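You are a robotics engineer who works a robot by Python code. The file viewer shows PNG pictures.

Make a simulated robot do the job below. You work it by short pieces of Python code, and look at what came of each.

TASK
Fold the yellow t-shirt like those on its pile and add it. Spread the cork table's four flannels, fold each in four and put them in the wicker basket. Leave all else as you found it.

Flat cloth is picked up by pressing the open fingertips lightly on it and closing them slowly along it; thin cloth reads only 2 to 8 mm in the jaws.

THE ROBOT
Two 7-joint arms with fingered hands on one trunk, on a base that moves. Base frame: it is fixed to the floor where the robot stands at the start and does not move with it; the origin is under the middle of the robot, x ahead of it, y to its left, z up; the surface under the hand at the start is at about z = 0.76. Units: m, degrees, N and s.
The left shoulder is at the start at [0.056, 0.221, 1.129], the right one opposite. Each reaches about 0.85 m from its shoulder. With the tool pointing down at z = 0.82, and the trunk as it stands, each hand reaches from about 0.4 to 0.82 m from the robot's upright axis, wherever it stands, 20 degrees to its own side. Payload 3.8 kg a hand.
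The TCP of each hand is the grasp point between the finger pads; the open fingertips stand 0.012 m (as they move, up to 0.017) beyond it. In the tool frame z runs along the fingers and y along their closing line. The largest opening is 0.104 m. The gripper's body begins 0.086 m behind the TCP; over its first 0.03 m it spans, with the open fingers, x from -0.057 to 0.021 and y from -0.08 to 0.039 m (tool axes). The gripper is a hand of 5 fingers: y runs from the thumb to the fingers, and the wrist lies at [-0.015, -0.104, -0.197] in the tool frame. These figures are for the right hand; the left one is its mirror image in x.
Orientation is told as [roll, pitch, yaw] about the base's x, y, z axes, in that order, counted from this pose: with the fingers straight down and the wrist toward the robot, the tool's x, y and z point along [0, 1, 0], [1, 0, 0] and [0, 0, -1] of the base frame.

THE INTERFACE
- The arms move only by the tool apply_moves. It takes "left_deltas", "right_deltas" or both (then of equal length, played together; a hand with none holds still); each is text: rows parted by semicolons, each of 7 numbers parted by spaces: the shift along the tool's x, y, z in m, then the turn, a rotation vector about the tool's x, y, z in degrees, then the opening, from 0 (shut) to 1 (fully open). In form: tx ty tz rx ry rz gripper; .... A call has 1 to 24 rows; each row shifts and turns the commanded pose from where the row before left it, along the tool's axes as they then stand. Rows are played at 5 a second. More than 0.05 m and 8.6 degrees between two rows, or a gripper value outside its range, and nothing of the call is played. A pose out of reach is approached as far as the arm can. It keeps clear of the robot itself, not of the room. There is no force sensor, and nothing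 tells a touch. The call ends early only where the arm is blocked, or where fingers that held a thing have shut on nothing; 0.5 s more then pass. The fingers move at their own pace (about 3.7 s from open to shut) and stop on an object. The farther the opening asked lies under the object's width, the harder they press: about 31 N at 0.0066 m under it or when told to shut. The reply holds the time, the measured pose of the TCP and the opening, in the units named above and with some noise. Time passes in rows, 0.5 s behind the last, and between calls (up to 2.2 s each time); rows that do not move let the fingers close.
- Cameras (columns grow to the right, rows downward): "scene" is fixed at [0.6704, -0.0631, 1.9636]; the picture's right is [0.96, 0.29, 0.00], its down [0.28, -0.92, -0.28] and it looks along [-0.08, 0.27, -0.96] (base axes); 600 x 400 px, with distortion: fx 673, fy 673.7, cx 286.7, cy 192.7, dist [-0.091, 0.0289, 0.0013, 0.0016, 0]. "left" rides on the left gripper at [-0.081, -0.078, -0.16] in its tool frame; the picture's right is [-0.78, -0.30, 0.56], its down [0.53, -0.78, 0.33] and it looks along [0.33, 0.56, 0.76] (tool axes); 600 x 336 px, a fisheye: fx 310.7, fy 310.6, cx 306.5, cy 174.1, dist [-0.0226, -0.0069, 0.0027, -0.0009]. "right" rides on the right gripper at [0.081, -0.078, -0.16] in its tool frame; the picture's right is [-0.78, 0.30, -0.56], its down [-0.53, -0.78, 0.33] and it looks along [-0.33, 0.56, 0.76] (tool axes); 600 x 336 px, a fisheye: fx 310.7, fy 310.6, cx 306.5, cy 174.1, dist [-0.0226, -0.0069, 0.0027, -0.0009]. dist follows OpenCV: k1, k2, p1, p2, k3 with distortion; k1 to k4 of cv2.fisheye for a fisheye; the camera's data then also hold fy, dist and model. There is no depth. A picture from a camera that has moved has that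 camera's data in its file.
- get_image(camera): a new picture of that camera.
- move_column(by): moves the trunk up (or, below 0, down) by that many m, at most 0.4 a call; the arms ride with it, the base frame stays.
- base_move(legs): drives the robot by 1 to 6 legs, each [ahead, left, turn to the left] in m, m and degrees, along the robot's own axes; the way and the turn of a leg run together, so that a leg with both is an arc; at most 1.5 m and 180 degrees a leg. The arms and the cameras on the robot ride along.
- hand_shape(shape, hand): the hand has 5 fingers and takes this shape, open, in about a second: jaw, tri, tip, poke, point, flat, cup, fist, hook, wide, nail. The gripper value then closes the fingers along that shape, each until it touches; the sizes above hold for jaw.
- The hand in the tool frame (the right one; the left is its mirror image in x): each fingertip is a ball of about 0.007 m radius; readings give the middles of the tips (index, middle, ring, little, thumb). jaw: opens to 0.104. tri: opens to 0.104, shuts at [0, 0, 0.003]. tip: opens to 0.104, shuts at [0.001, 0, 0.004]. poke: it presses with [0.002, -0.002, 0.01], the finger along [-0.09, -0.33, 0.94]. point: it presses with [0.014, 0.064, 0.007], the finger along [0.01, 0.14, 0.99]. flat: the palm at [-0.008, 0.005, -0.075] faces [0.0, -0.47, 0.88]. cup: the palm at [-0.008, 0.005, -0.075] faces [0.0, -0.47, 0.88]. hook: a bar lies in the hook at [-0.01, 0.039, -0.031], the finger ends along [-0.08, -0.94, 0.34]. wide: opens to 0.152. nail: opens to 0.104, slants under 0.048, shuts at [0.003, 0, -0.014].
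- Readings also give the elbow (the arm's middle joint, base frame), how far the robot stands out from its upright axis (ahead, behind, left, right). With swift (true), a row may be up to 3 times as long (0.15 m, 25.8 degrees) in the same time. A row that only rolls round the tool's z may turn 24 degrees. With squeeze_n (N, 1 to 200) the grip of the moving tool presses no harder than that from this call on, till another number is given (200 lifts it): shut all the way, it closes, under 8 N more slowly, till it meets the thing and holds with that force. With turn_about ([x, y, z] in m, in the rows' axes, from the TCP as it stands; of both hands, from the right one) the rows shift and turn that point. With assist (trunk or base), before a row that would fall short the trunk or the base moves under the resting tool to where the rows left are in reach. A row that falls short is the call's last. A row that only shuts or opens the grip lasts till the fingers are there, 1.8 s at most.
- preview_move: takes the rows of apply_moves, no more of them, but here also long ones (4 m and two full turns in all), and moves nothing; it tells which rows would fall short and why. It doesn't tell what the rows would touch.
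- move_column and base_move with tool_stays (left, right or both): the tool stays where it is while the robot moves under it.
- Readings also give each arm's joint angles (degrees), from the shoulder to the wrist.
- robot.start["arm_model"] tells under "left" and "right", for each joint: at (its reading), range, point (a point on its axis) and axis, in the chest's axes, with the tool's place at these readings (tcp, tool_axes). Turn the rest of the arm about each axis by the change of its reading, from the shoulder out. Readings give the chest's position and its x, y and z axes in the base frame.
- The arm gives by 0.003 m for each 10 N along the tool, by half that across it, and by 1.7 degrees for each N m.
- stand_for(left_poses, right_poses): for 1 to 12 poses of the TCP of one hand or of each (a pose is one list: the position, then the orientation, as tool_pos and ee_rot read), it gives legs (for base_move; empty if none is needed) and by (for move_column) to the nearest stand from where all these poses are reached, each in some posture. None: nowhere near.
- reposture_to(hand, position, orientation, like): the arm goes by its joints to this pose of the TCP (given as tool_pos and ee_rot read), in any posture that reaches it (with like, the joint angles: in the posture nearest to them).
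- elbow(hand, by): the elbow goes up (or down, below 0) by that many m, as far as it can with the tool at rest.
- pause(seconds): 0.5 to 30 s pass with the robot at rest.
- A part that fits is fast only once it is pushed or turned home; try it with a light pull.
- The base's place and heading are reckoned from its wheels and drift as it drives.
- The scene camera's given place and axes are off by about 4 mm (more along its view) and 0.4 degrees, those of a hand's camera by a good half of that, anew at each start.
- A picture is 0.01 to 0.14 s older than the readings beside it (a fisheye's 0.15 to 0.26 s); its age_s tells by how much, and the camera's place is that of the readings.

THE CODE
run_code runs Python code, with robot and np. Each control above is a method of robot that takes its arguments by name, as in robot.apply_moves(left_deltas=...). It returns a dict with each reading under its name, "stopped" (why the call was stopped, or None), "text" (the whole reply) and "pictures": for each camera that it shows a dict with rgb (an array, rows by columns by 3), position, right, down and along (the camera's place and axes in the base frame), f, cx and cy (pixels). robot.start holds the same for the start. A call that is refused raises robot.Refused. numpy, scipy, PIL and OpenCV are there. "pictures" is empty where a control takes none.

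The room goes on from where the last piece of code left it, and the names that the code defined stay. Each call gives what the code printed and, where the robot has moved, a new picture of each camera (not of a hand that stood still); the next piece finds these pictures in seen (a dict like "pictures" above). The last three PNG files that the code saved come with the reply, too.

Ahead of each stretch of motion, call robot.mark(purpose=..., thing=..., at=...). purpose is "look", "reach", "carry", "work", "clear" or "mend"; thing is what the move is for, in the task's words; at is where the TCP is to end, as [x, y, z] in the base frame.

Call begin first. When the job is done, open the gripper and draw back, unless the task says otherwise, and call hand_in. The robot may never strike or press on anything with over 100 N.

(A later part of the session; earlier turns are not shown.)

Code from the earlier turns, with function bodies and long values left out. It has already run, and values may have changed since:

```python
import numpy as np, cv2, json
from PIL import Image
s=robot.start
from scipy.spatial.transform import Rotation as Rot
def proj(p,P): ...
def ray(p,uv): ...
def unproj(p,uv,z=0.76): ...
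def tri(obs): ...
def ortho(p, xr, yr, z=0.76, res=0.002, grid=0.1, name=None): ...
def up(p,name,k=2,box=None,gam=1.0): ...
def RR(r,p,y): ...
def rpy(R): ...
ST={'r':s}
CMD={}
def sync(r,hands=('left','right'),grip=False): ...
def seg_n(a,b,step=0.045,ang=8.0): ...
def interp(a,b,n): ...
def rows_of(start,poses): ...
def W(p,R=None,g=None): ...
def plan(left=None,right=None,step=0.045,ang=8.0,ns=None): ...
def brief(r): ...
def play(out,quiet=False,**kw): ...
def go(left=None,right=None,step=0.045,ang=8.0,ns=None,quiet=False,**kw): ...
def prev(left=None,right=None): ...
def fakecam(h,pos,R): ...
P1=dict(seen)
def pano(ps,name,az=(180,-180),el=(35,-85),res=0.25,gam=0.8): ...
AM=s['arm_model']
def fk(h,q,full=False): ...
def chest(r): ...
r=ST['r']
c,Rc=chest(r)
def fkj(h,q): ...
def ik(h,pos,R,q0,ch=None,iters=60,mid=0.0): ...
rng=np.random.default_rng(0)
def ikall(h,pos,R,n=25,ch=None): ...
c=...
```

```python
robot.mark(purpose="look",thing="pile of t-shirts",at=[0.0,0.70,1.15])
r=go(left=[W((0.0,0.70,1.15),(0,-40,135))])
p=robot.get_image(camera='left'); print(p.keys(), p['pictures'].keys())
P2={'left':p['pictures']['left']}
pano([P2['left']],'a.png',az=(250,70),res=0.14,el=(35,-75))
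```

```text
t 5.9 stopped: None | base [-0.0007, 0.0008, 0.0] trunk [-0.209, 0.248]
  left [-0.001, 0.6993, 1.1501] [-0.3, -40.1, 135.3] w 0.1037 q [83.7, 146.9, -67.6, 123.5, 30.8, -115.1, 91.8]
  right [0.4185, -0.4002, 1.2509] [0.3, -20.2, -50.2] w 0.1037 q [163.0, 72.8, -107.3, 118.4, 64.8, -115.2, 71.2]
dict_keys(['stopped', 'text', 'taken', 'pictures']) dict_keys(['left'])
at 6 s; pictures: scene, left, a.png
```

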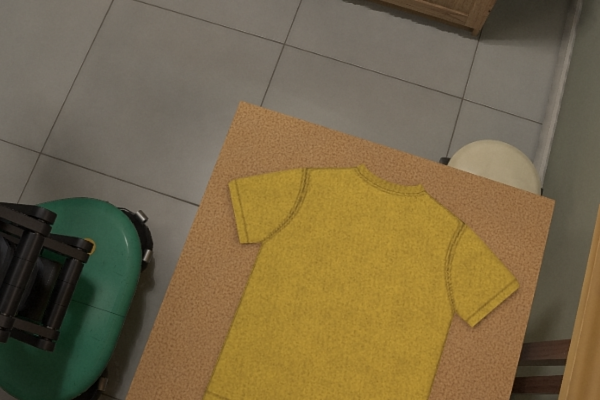

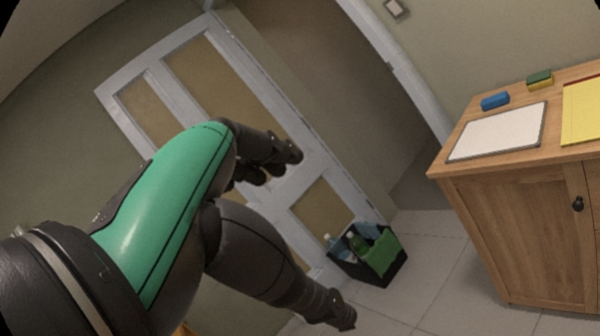

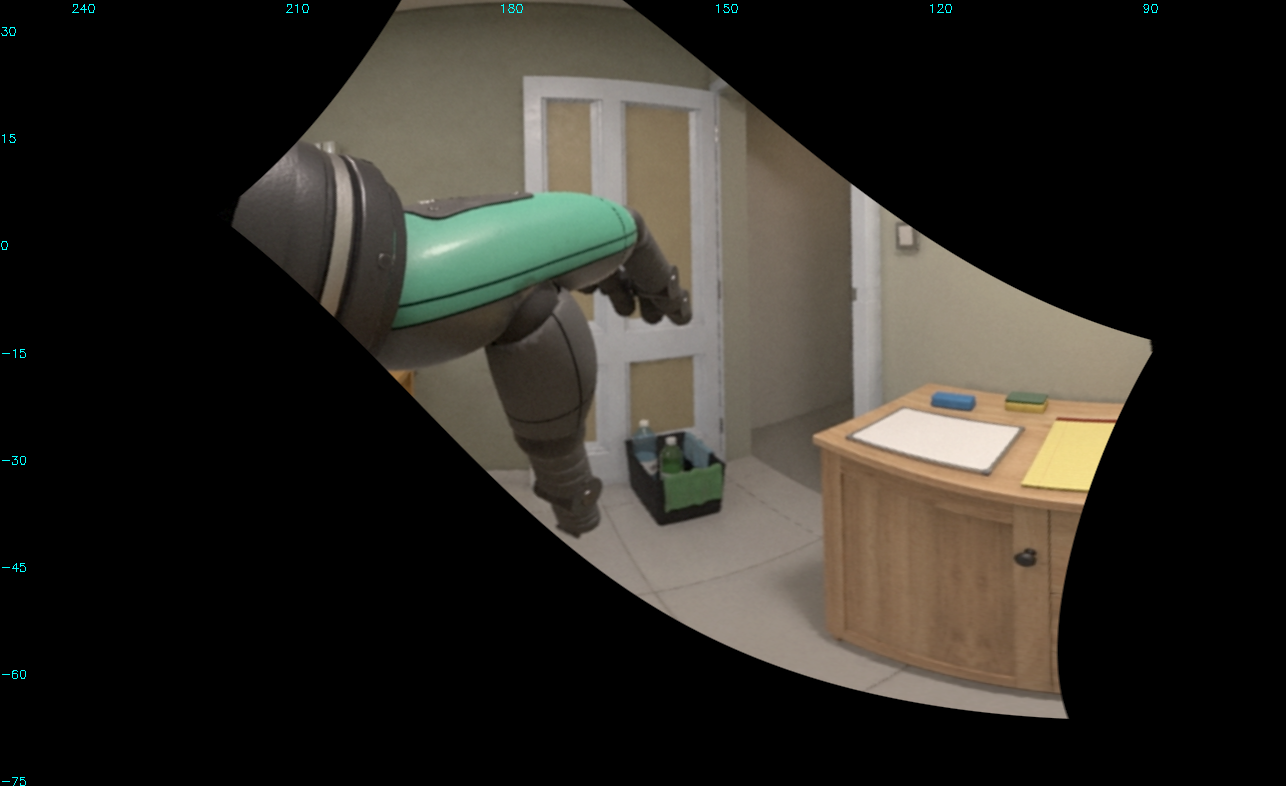

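```python
robot.mark(purpose="look",thing="pile of t-shirts",at=[0.42,0.28,1.15])
r=go(left=[W((0.28,0.55,1.15),(0,-35,65)),W((0.42,0.28,1.15),(0,-30,5))])
P3={'left':robot.get_image(camera='left')['pictures']['left']}
pano([P3['left']],'a.png',az=(100,-60),res=0.14,el=(35,-75))
```

```text
t: 7.5
left_tool_pos: [0.1561, 0.6183, 1.1511]
left_ee_rot: [1.1, -37.3, 95.7]
left_width: 0.1037
left_shape: jaw
left_fingertips: [[-0.0063, 0.0579, 0.0032], [0.011, 0.0587, 0.0035], [0.0281, 0.0599, 0.0005], [0.0436, 0.0572, -0.0191], [-0.0006, -0.0596, 0.002]]
left_joint angles: [91.9, 142.5, -58.3, 143.8, 39.4, -104.3, 81.8]
left_elbow: [-0.156, 0.4191, 1.1719]
left hand out of reach, approached as far as the arm can: row 6 (row 6: joint 4 at its end (1 is at the shoulder); short by 0.035 m and 8.0 degrees)
right_tool_pos: [0.4182, -0.3997, 1.251]
right_ee_rot: [0.2, -20.2, -50.2]
right_width: 0.1037
right_shape: jaw
right_fingertips: [[0.0056, 0.0582, 0.003], [-0.0108, 0.0584, 0.0037], [-0.0279, 0.0586, -0.0007], [-0.0435, 0.057, -0.0194], [0.0001, -0.0591, 0.0025]]
right_joint angles: [163.1, 72.8, -107.2, 118.3, 64.8, -115.3, 71.2]
right_elbow: [0.114, -0.492, 1.226]
left joints allow a turn about the tool's z of: [0.0, -70.0]
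trunk travel left (down, up): [-0.209, 0.248]
robot x, y, heading: [-0.0007, 0.0008, 0.0]
stands out: [0.47, 0.32, 0.68, 0.56]
chest position: [0.0168, 0.0001, 1.1345]
chest axes: [[0.9869, 0.0, -0.1615], [0.0, 1.0, -0.0001], [0.1615, 0.0001, 0.9869]]
t 7.5 stopped: None | base [-0.0007, 0.0008, 0.0] trunk [-0.209, 0.248]
  left [0.1561, 0.6183, 1.1511] [1.1, -37.3, 95.7] w 0.1037 q [91.9, 142.5, -58.3, 143.8, 39.4, -104.3, 81.8]
  right [0.4182, -0.3997, 1.251] [0.2, -20.2, -50.2] w 0.1037 q [163.1, 72.8, -107.2, 118.3, 64.8, -115.3, 71.2]
at 7 s; pictures: scene, left, a.png
```

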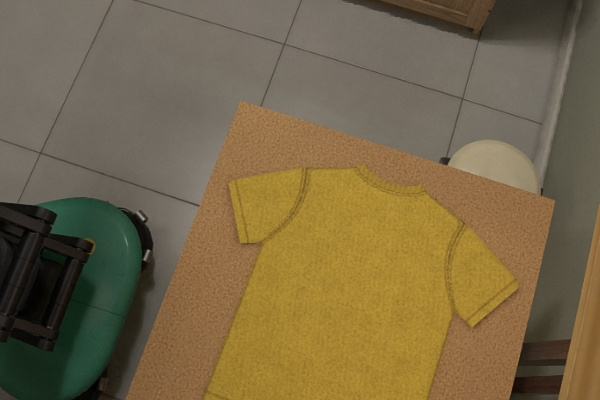

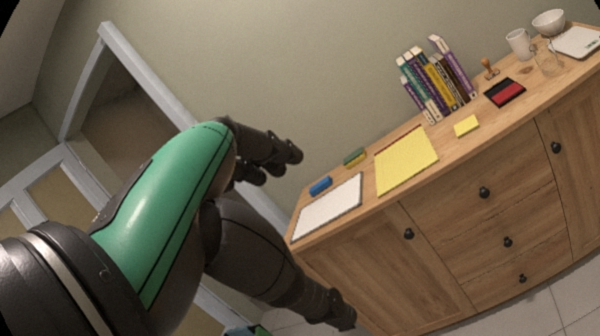

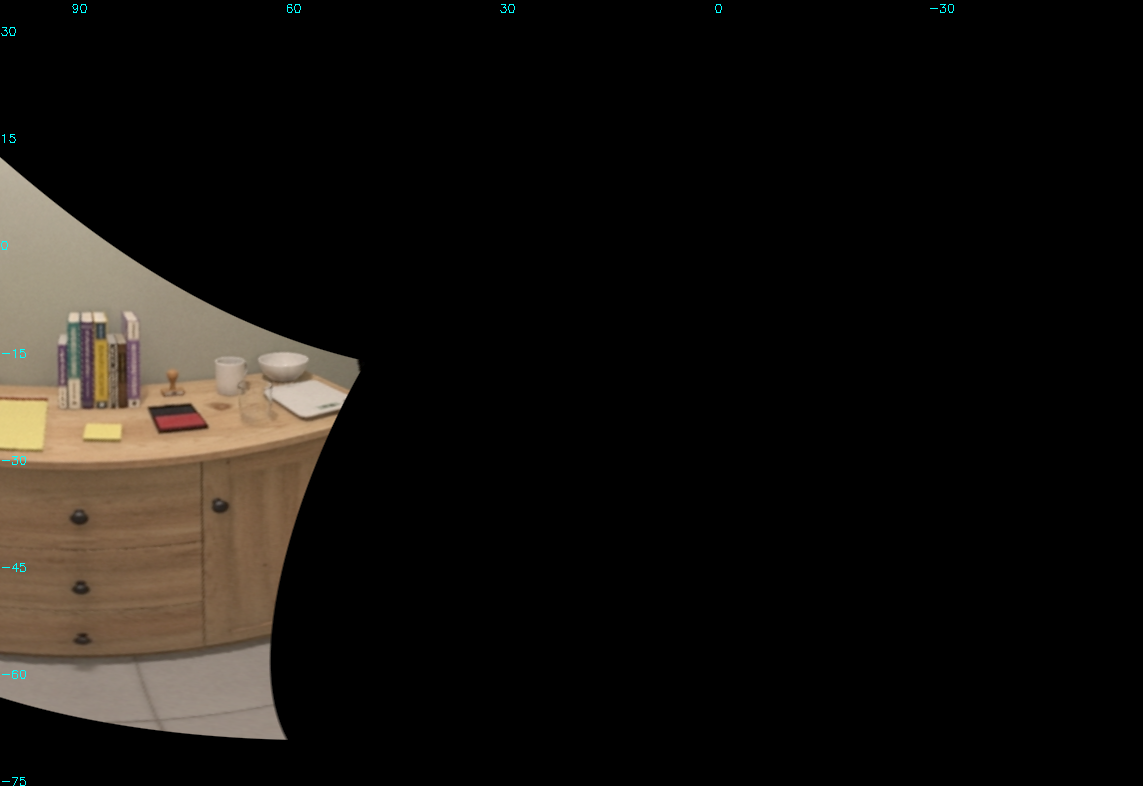

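```python
def play(out,quiet=False,**kw):
    n=len(next(iter(out.values()))); r=None
    nchunk=int(np.ceil(n/24)); sz=int(np.ceil(n/nchunk))
    for i in range(0,n,sz):
        args={h+'_deltas':'; '.join(rows_of(CMD[h],out[h][i:i+sz])) for h in out}
        r=robot.apply_moves(**args,**kw); ST['r']=r
        for h in out: CMD[h]=list(out[h][i:i+sz][-1])
        if r['stopped'] or 'short' in r['text'] or 'out of reach' in r['text']:
            print('STOPPED',r['stopped'],[l for l in r['text'].split('\n') if 'short' in l or 'reach' in l or 'block' in l]); sync(r,tuple(out)); r['bad']=True; break
    if not quiet: brief(r)
    return r
def check(out):
    n=len(next(iter(out.values()))); idx=list(range(n))
    if n>24: idx=sorted(set(np.round(np.linspace(0,n-1,24)).astype(int)))
    r=robot.preview_move(**{h+'_deltas':'; '.join(rows_of(CMD[h],[out[h][i] for i in idx])) for h in out})
    ok='every row is in reach' in r['text']
    if not ok: print('PREVIEW:',[l for l in r['text'].split('\n') if 'fingertips' not in l])
    return ok
def go(left=None,right=None,step=0.045,ang=8.0,ns=None,quiet=False,force=False,**kw):
    out=plan(left,right,step,ang,ns)
    if not force and not check(out): raise RuntimeError('not in reach')
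    r=play(out,quiet=quiet,**kw)
    if r.get('bad'): raise RuntimeError('move ended early')
    return r
def upd(r,hands=('left','right')):
    ST['r']=r; sync(r,hands); brief(r)
    if r['stopped']: print(r['text'])
    return r
def pic(c): return robot.get_image(camera=c)['pictures'][c]
sync(ST['r'])
print([(round(m),q.round()) for m,q in ikall('left',(0.48,0.25,1.12),(0,-30,5))[:6]])
r=upd(robot.reposture_to(hand='left',position=[0.48,0.25,1.12],orientation=[0,-30,5],like=[25,45,5,120,50,-85,15]))
P3={'left':pic('left')}
pano([P3['left']],'a.png',az=(100,-60),res=0.14,el=(35,-75))
```

```text
[(2, array([116.,  84., -81., 142.,  51., -74.,  67.])), (2, array([ 50.,  68., -12., 142.,  43., -88.,  54.])), (2, array([ 47.,  59.,  -8., 142.,  40., -93.,  48.])), (2, array([  44.,   31.,    0.,  142.,   22., -106.,   25.])), (2, array([  44.,   32.,   -0.,  142.,   23., -106.,   26.])), (2, array([  45.,   16.,    3.,  142.,   11., -110.,   12.]))]
t 11.1 stopped: None | base [-0.0007, 0.0008, 0.0] trunk [-0.209, 0.248]
  left [0.4801, 0.2498, 1.1201] [0.1, -30.1, 4.7] w 0.1037 q [-7.9, 98.0, 41.6, 142.1, 52.6, -68.8, 70.5]
  right [0.4182, -0.3998, 1.251] [0.2, -20.2, -50.2] w 0.1037 q [163.1, 72.8, -107.2, 118.2, 64.9, -115.3, 71.1]
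at 11 s; pictures: scene, left, a.png
```

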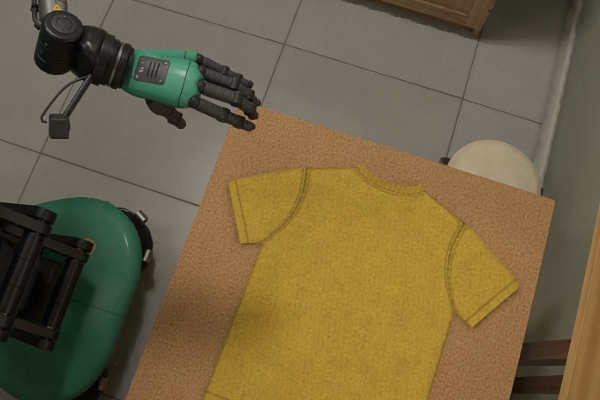

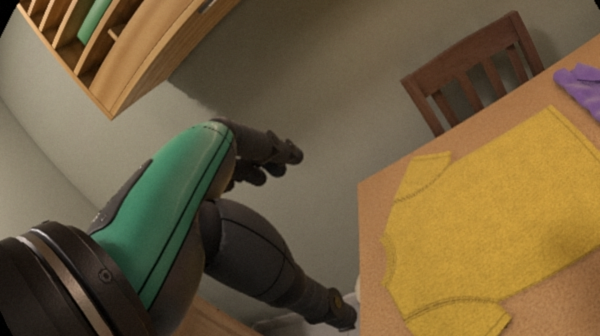

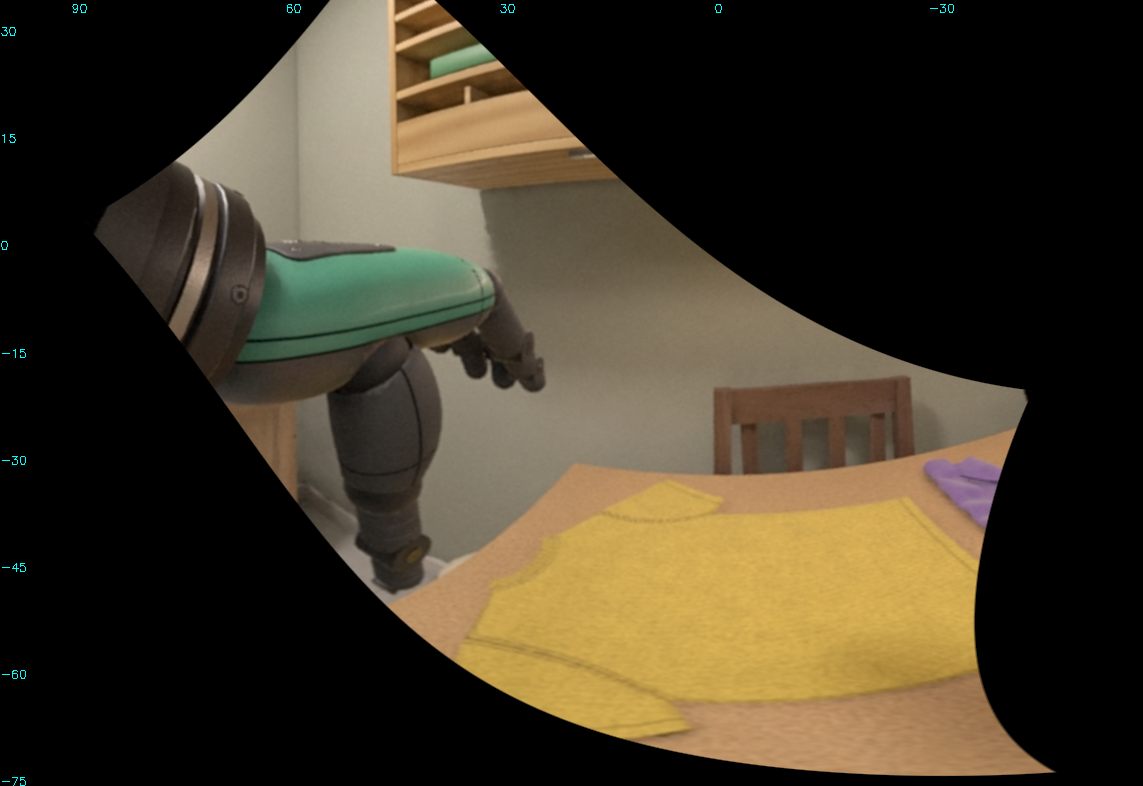

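```python
def leg_to(x,y,hd,r=None):
    r=r or ST['r']; X,Y,H=r['robot x, y, heading']; th=np.radians((hd-H+180)%360-180); c,s_=np.cos(np.radians(H)),np.sin(np.radians(H))
    d=np.array([[c,s_],[-s_,c]])@np.array([x-X,y-Y])
    if abs(th)>1e-3:
        a,b=np.sin(th)/th,(1-np.cos(th))/th; d=np.linalg.solve([[a,-b],[b,a]],d)
    return [float(d[0]),float(d[1]),float(np.degrees(th))]
L=leg_to(-0.05,0.15,-100); print(L)
robot.mark(purpose="look",thing="pile of t-shirts and wicker basket",at=[-0.52,-0.19,1.25])
r=upd(robot.base_move(legs=[L]))
P4={'left':pic('left'),'right':pic('right')}
pano([P4['left']],'a.png',az=(0,-160),res=0.14,el=(20,-80))
pano([P4['right']],'b.png',az=(-90,-250),res=0.14,el=(20,-80))
```

```text
[-0.16630161369349003, 0.06622971675803922, -100.0]
t 15.8 stopped: None | base [-0.047, 0.1478, -98.1] trunk [-0.208, 0.249]
  left [0.1305, -0.3633, 1.1196] [0.1, -30.1, -93.5] w 0.1037 q [-7.9, 98.0, 41.5, 142.1, 52.5, -68.8, 70.5]
  right [-0.5037, -0.2097, 1.2508] [0.2, -20.2, -148.4] w 0.1037 q [163.1, 72.8, -107.2, 118.3, 64.8, -115.3, 71.2]
at 16 s; pictures: scene, right, left, a.png, b.png
```

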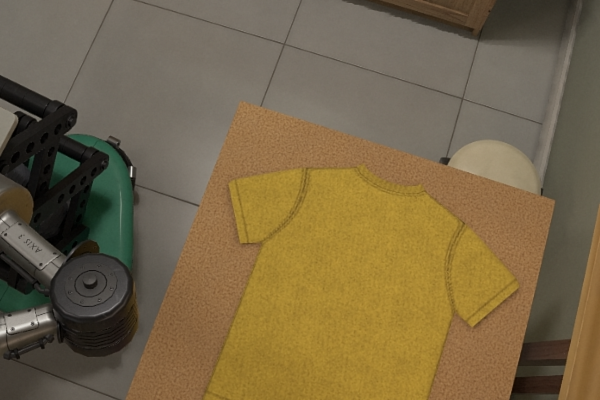

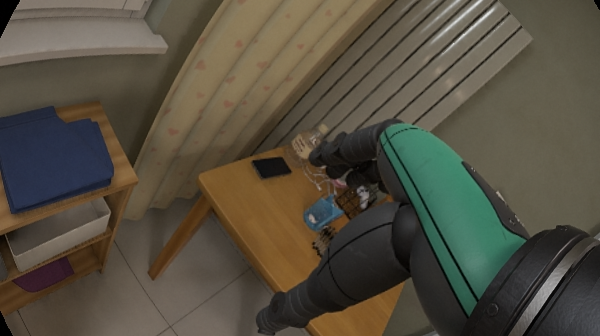

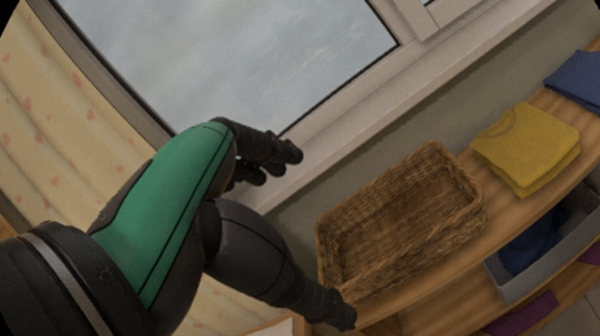

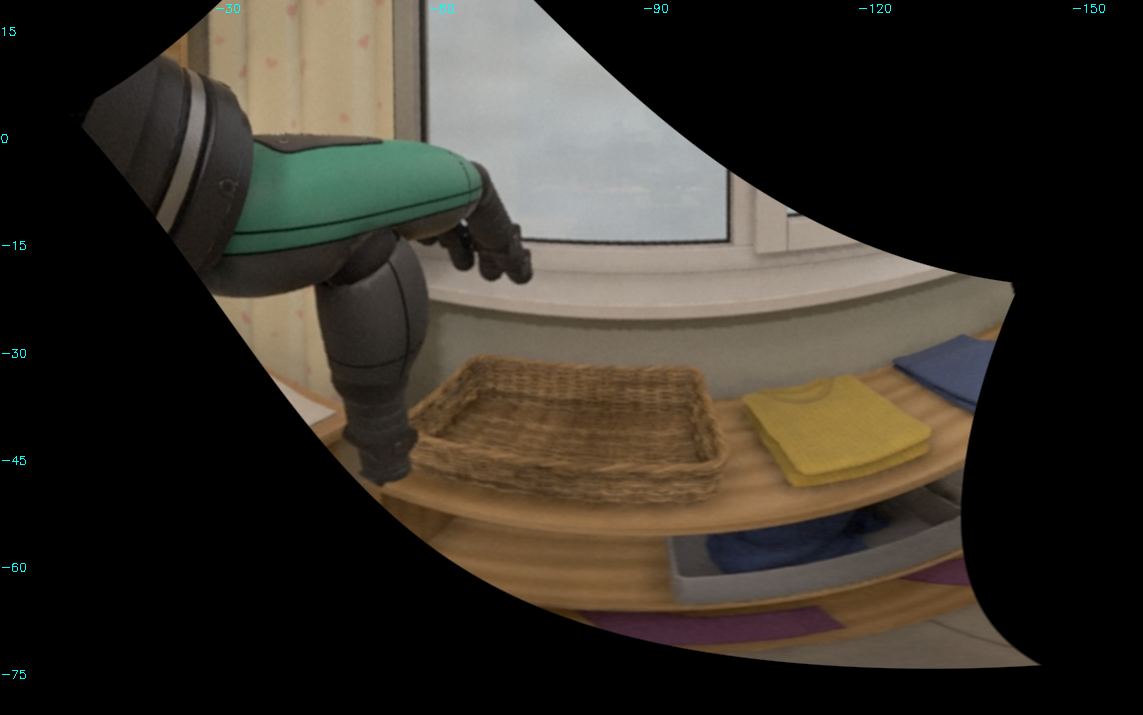

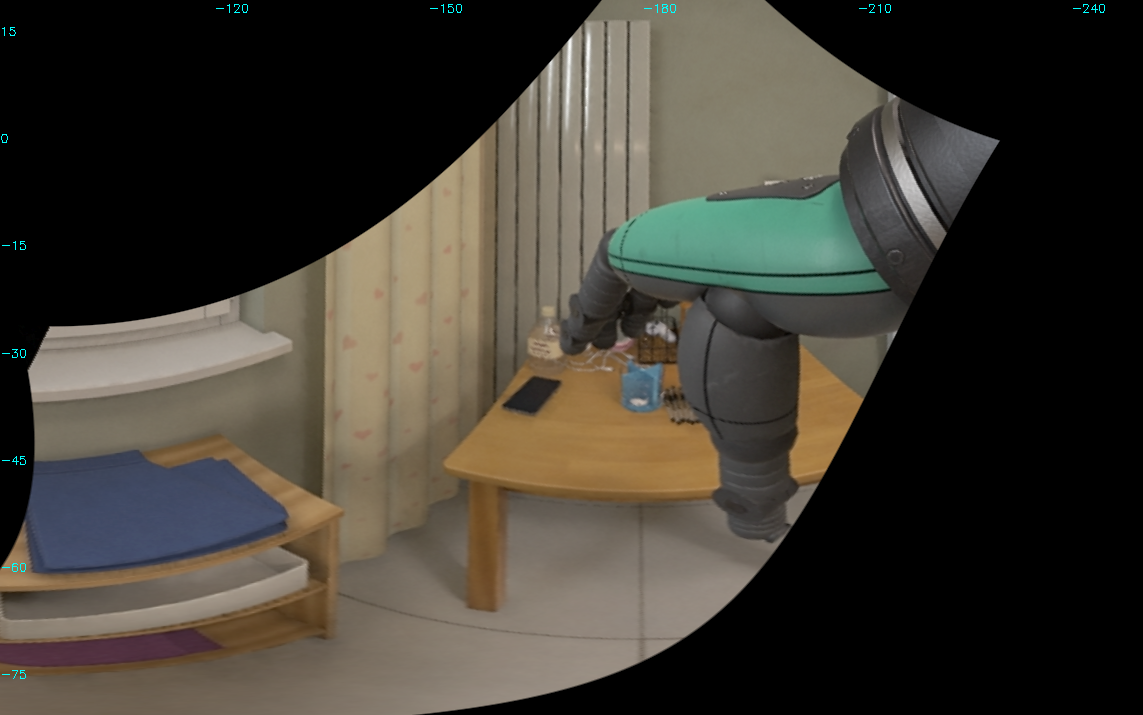

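```python
up(P4['left'],'a.png',6,box=(430,40,600,220),gam=0.7)
up(P4['right'],'b.png',5,box=(0,80,170,260),gam=0.7)
print(P4['left']['position'],P4['right']['position'])
ortho(P4['left'],(-0.6,0.5),(-1.0,-0.3),z=0.72,name='c.png',res=0.0012)
```

```text
[ 0.0594 -0.2114  1.218 ] [-0.3525 -0.21    1.3743]
at 16 s; pictures: a.png, b.png, c.png
```

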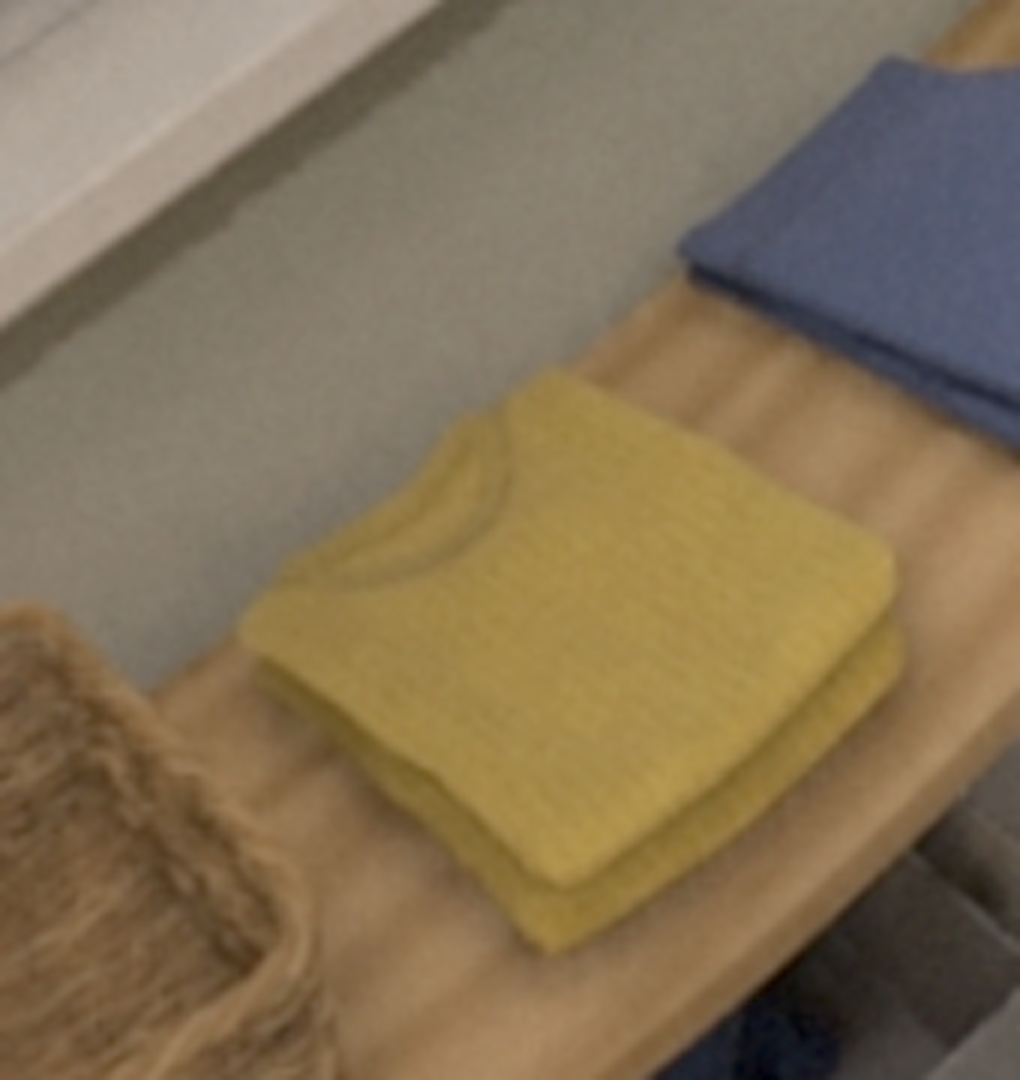

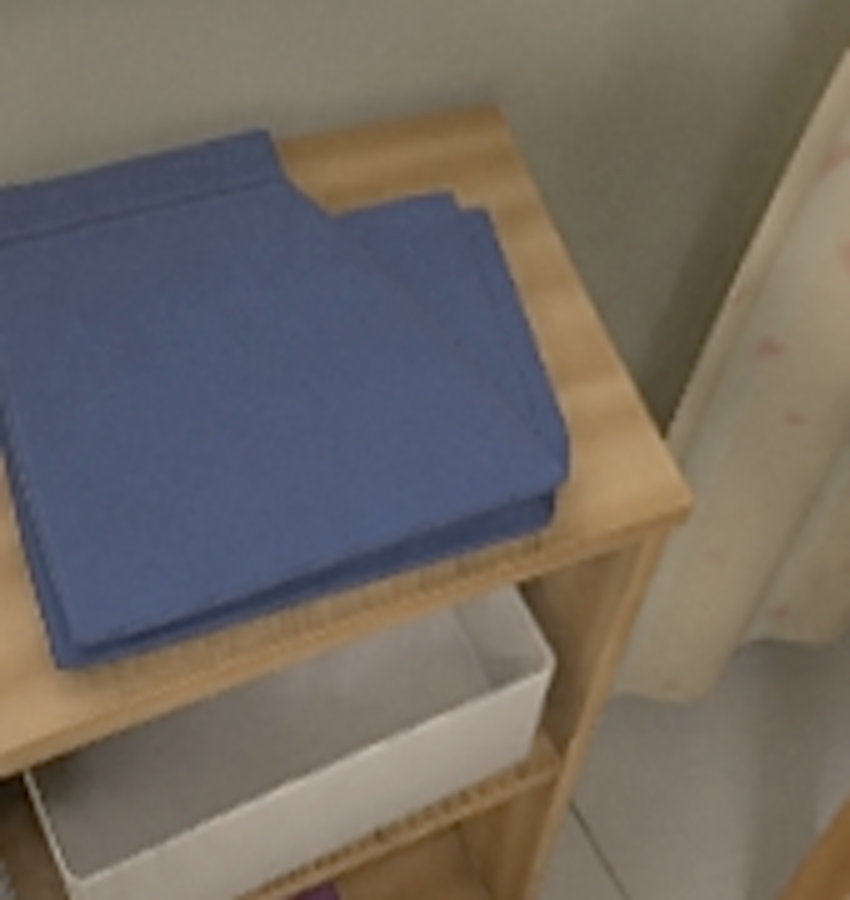

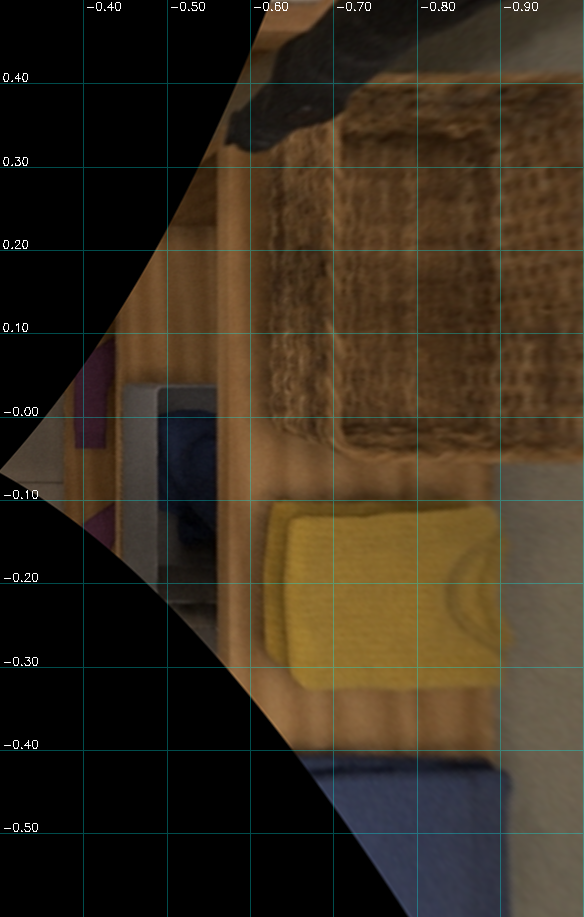

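```python
def r2w(a,l,z,r=None):
    X,Y,H=(r or ST['r'])['robot x, y, heading']; c,s_=np.cos(np.radians(H)),np.sin(np.radians(H))
    return np.array([X+c*a-s_*l,Y+s_*a+c*l,z])
pos=r2w(0.70,-0.16,1.0); o=(0,-15,-105)
res=ikall('right',pos,o); print(pos,[(round(m),q.round()) for m,q in res[:4]])
c=fakecam('right',pos,o); print(c['position'],proj(c,[[-0.1,-0.6,0.76],[-0.3,-0.6,0.76],[-0.1,-0.85,0.76],[-0.3,-0.85,0.76]]).round())
prev(right=[W(pos,o)])
```

```text
[-0.30403465 -0.52267236  1.        ] [(46, array([ 94.,  37., -77.,  85.,  42., -69.,  59.])), (39, array([ 80.,  32., -57.,  85.,  31., -76.,  50.])), (38, array([ 78.,  31., -54.,  85.,  29., -77.,  48.])), (38, array([ 78.,  30., -53.,  85.,  29., -77.,  47.]))]
[-0.19557669 -0.43086172  1.13436025] [[ 47. 199.]
 [186. 248.]
 [112.  78.]
 [210. 120.]]
every row is in reach
right fingertips at the last pose, as now bent (base frame): [[-0.313, -0.579, 1.012], [-0.33, -0.576, 1.011], [-0.346, -0.571, 1.015], [-0.358, -0.56, 1.033], [-0.289, -0.468, 0.983]]
at 16 s; pictures: scene
```

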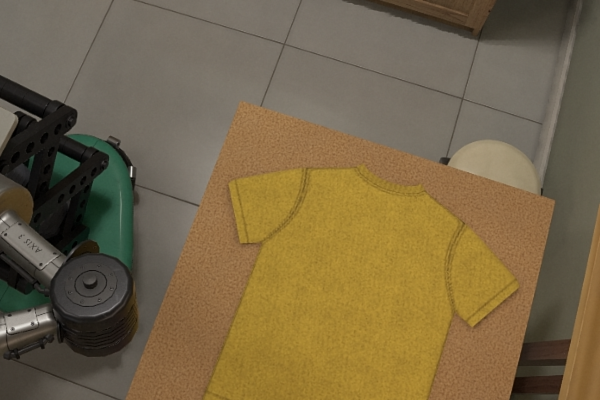

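```python
pos=r2w(0.69,-0.14,0.98); o=(0,-12,-95)
robot.mark(purpose="look",thing="pile of yellow t-shirts",at=list(pos))
r=go(right=[W(pos,o)])
P5={'right':pic('right')}
up(P5['right'],'a.png',4,box=(0,20,340,320),gam=0.8)
```

```text
t 19.0 stopped: None | base [-0.047, 0.1477, -98.1] trunk [-0.208, 0.249]
  left [0.1306, -0.3629, 1.1198] [0.1, -30.1, -93.5] w 0.1037 q [-7.9, 98.0, 41.5, 142.1, 52.5, -68.8, 70.5]
  right [-0.2827, -0.5156, 0.9796] [0.0, -12.0, -94.9] w 0.1037 q [117.4, 36.3, -111.6, 85.7, 63.2, -48.8, 61.4]
at 19 s; pictures: scene, right, a.png
```

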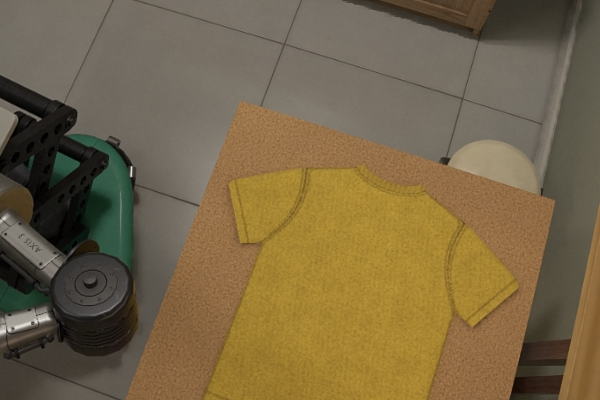

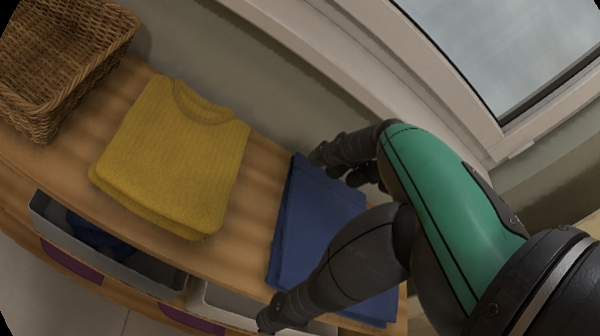

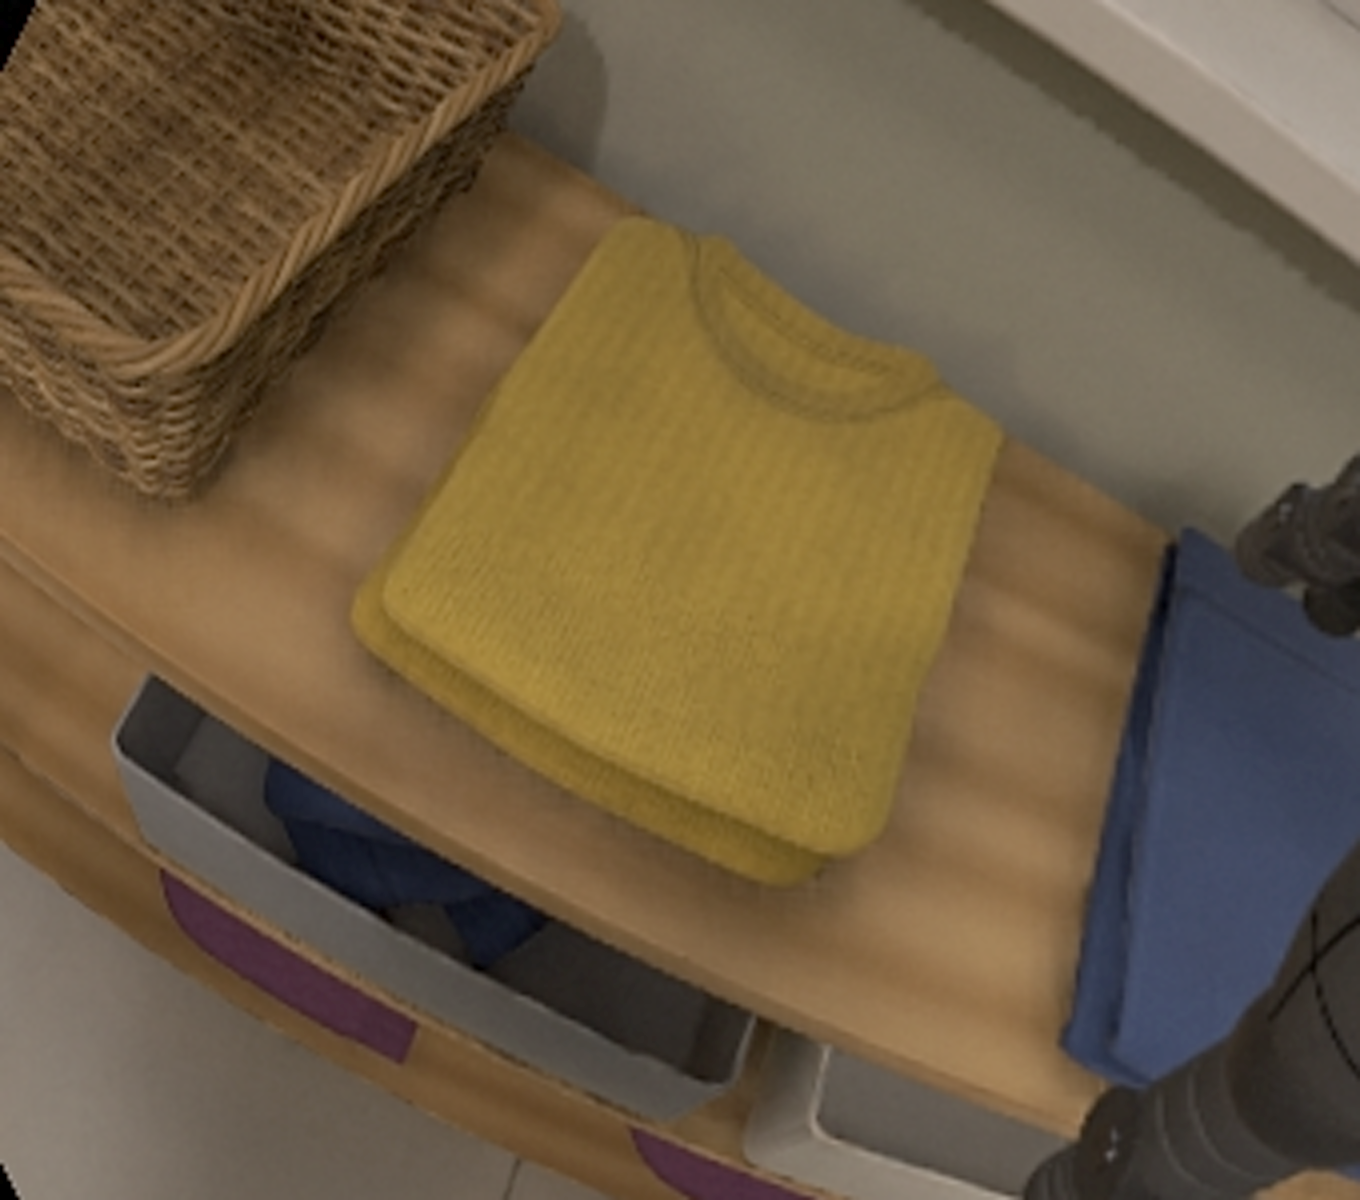

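```python
A,B=P4['left'],P5['right']
def L6(x,y): return np.array([430+x/6-0.42,40+y/6-0.42])
def R4(x,y): return np.array([x/4-0.375,20+y/4-0.375])
for n,a,b in(('collarL',(280,583),(685,232)),('collarR',(505,405),(948,388)),('farL',(238,630),(625,218)),('farR',(555,370),(1003,432)),('nearL',(560,885),(385,600)),('nearR',(893,570),(868,845)),('botL',(553,950),(352,625)),('blue',(680,248),(1185,528)),('basket far rim',(25,605),(560,10))):
    X,e=tri([(A,L6(*a)),(B,R4(*b))]); print(n,X.round(3),e)
X,e=tri([(A,(485,262)),(B,R4(152,675))]);print('bin corner',X,e)
ims=[]
for z in (0.72,0.75,0.78):
    a=ortho(A,(-0.5,0.1),(-0.95,-0.45),z=z,res=0.0012);b=ortho(B,(-0.5,0.1),(-0.95,-0.45),z=z,res=0.0012)
    ims.append(cv2.addWeighted(a,0.6,b,0.6,0))
Image.fromarray(np.hstack(ims)).save('a.png')
```

```text
collarL [-0.119 -0.822  0.771] [array([1., 1.]), array([ 0.8, -1.9])]
collarR [-0.255 -0.83   0.766] [array([1. , 0.9]), array([ 0.7, -1.8])]
farL [-0.093 -0.815  0.768] [array([1.4, 1.4]), array([ 1. , -2.7])]
farR [-0.286 -0.828  0.764] [array([1.3, 1.1]), array([ 0.8, -2.4])]
nearL [-0.108 -0.608  0.764] [array([1.6, 1. ]), array([ 0.2, -3.1])]
nearR [-0.288 -0.616  0.761] [array([1.9, 0.6]), array([-0.5, -3.6])]
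botL [-0.097 -0.604  0.743] [array([1.8, 1. ]), array([ 0.2, -3.4])]
blue [-0.386 -0.841  0.762] [array([1.3, 1.1]), array([ 0.7, -2.4])]
basket far rim [-0.022 -0.833  0.828] [array([0.8, 1. ]), array([ 0.9, -1.6])]
bin corner [ 0.01809371 -0.61071169  0.60741366] [array([7.3, 3.4]), array([ -0.8, -11.5])]
at 19 s; pictures: a.png
```

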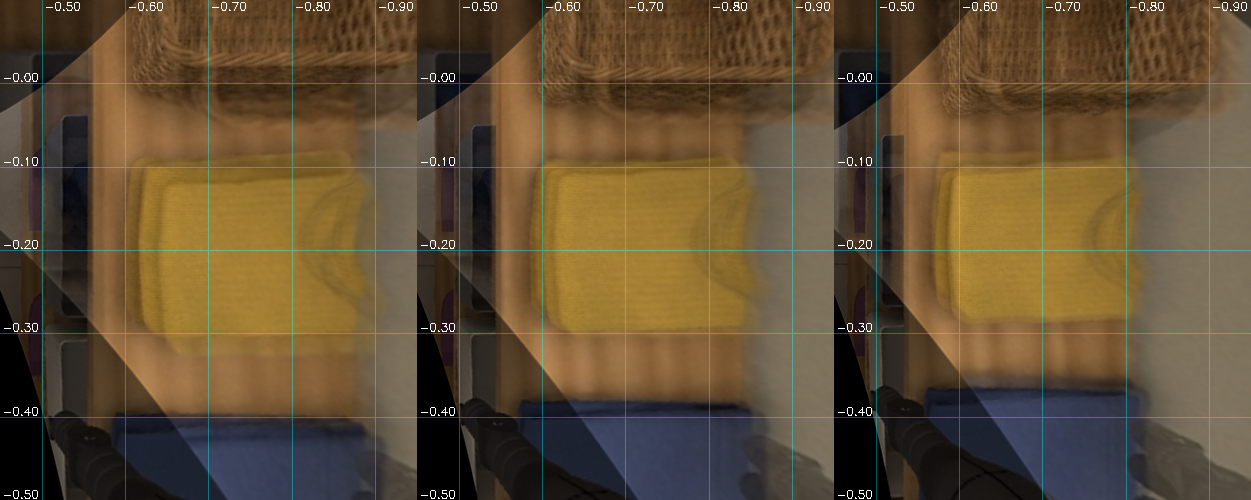

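```python
def yz_line(obs):
    # edge parallel to x seen in several cameras: intersect in the y-z plane
    M=[];b=[]
    for p,uv in obs:
        d=ray(p,uv)[0][1:]; n=np.array([-d[1],d[0]]);n/=np.linalg.norm(n); M.append(n); b.append(n@p['position'][1:])
    x,res,_,_=np.linalg.lstsq(np.array(M),np.array(b),rcond=None); return x.round(3),(np.array(M)@x-b).round(4)
up(A,'a.png',2.5,gam=0.7); up(B,'b.png',2.5,gam=0.7)
SC0=pic('scene')
ortho(P1['scene'],(0.4,1.08),(-0.2,0.45),name='c.png',res=0.0006,grid=0.05)
```

```text
at 19 s; pictures: a.png, b.png, c.png
```

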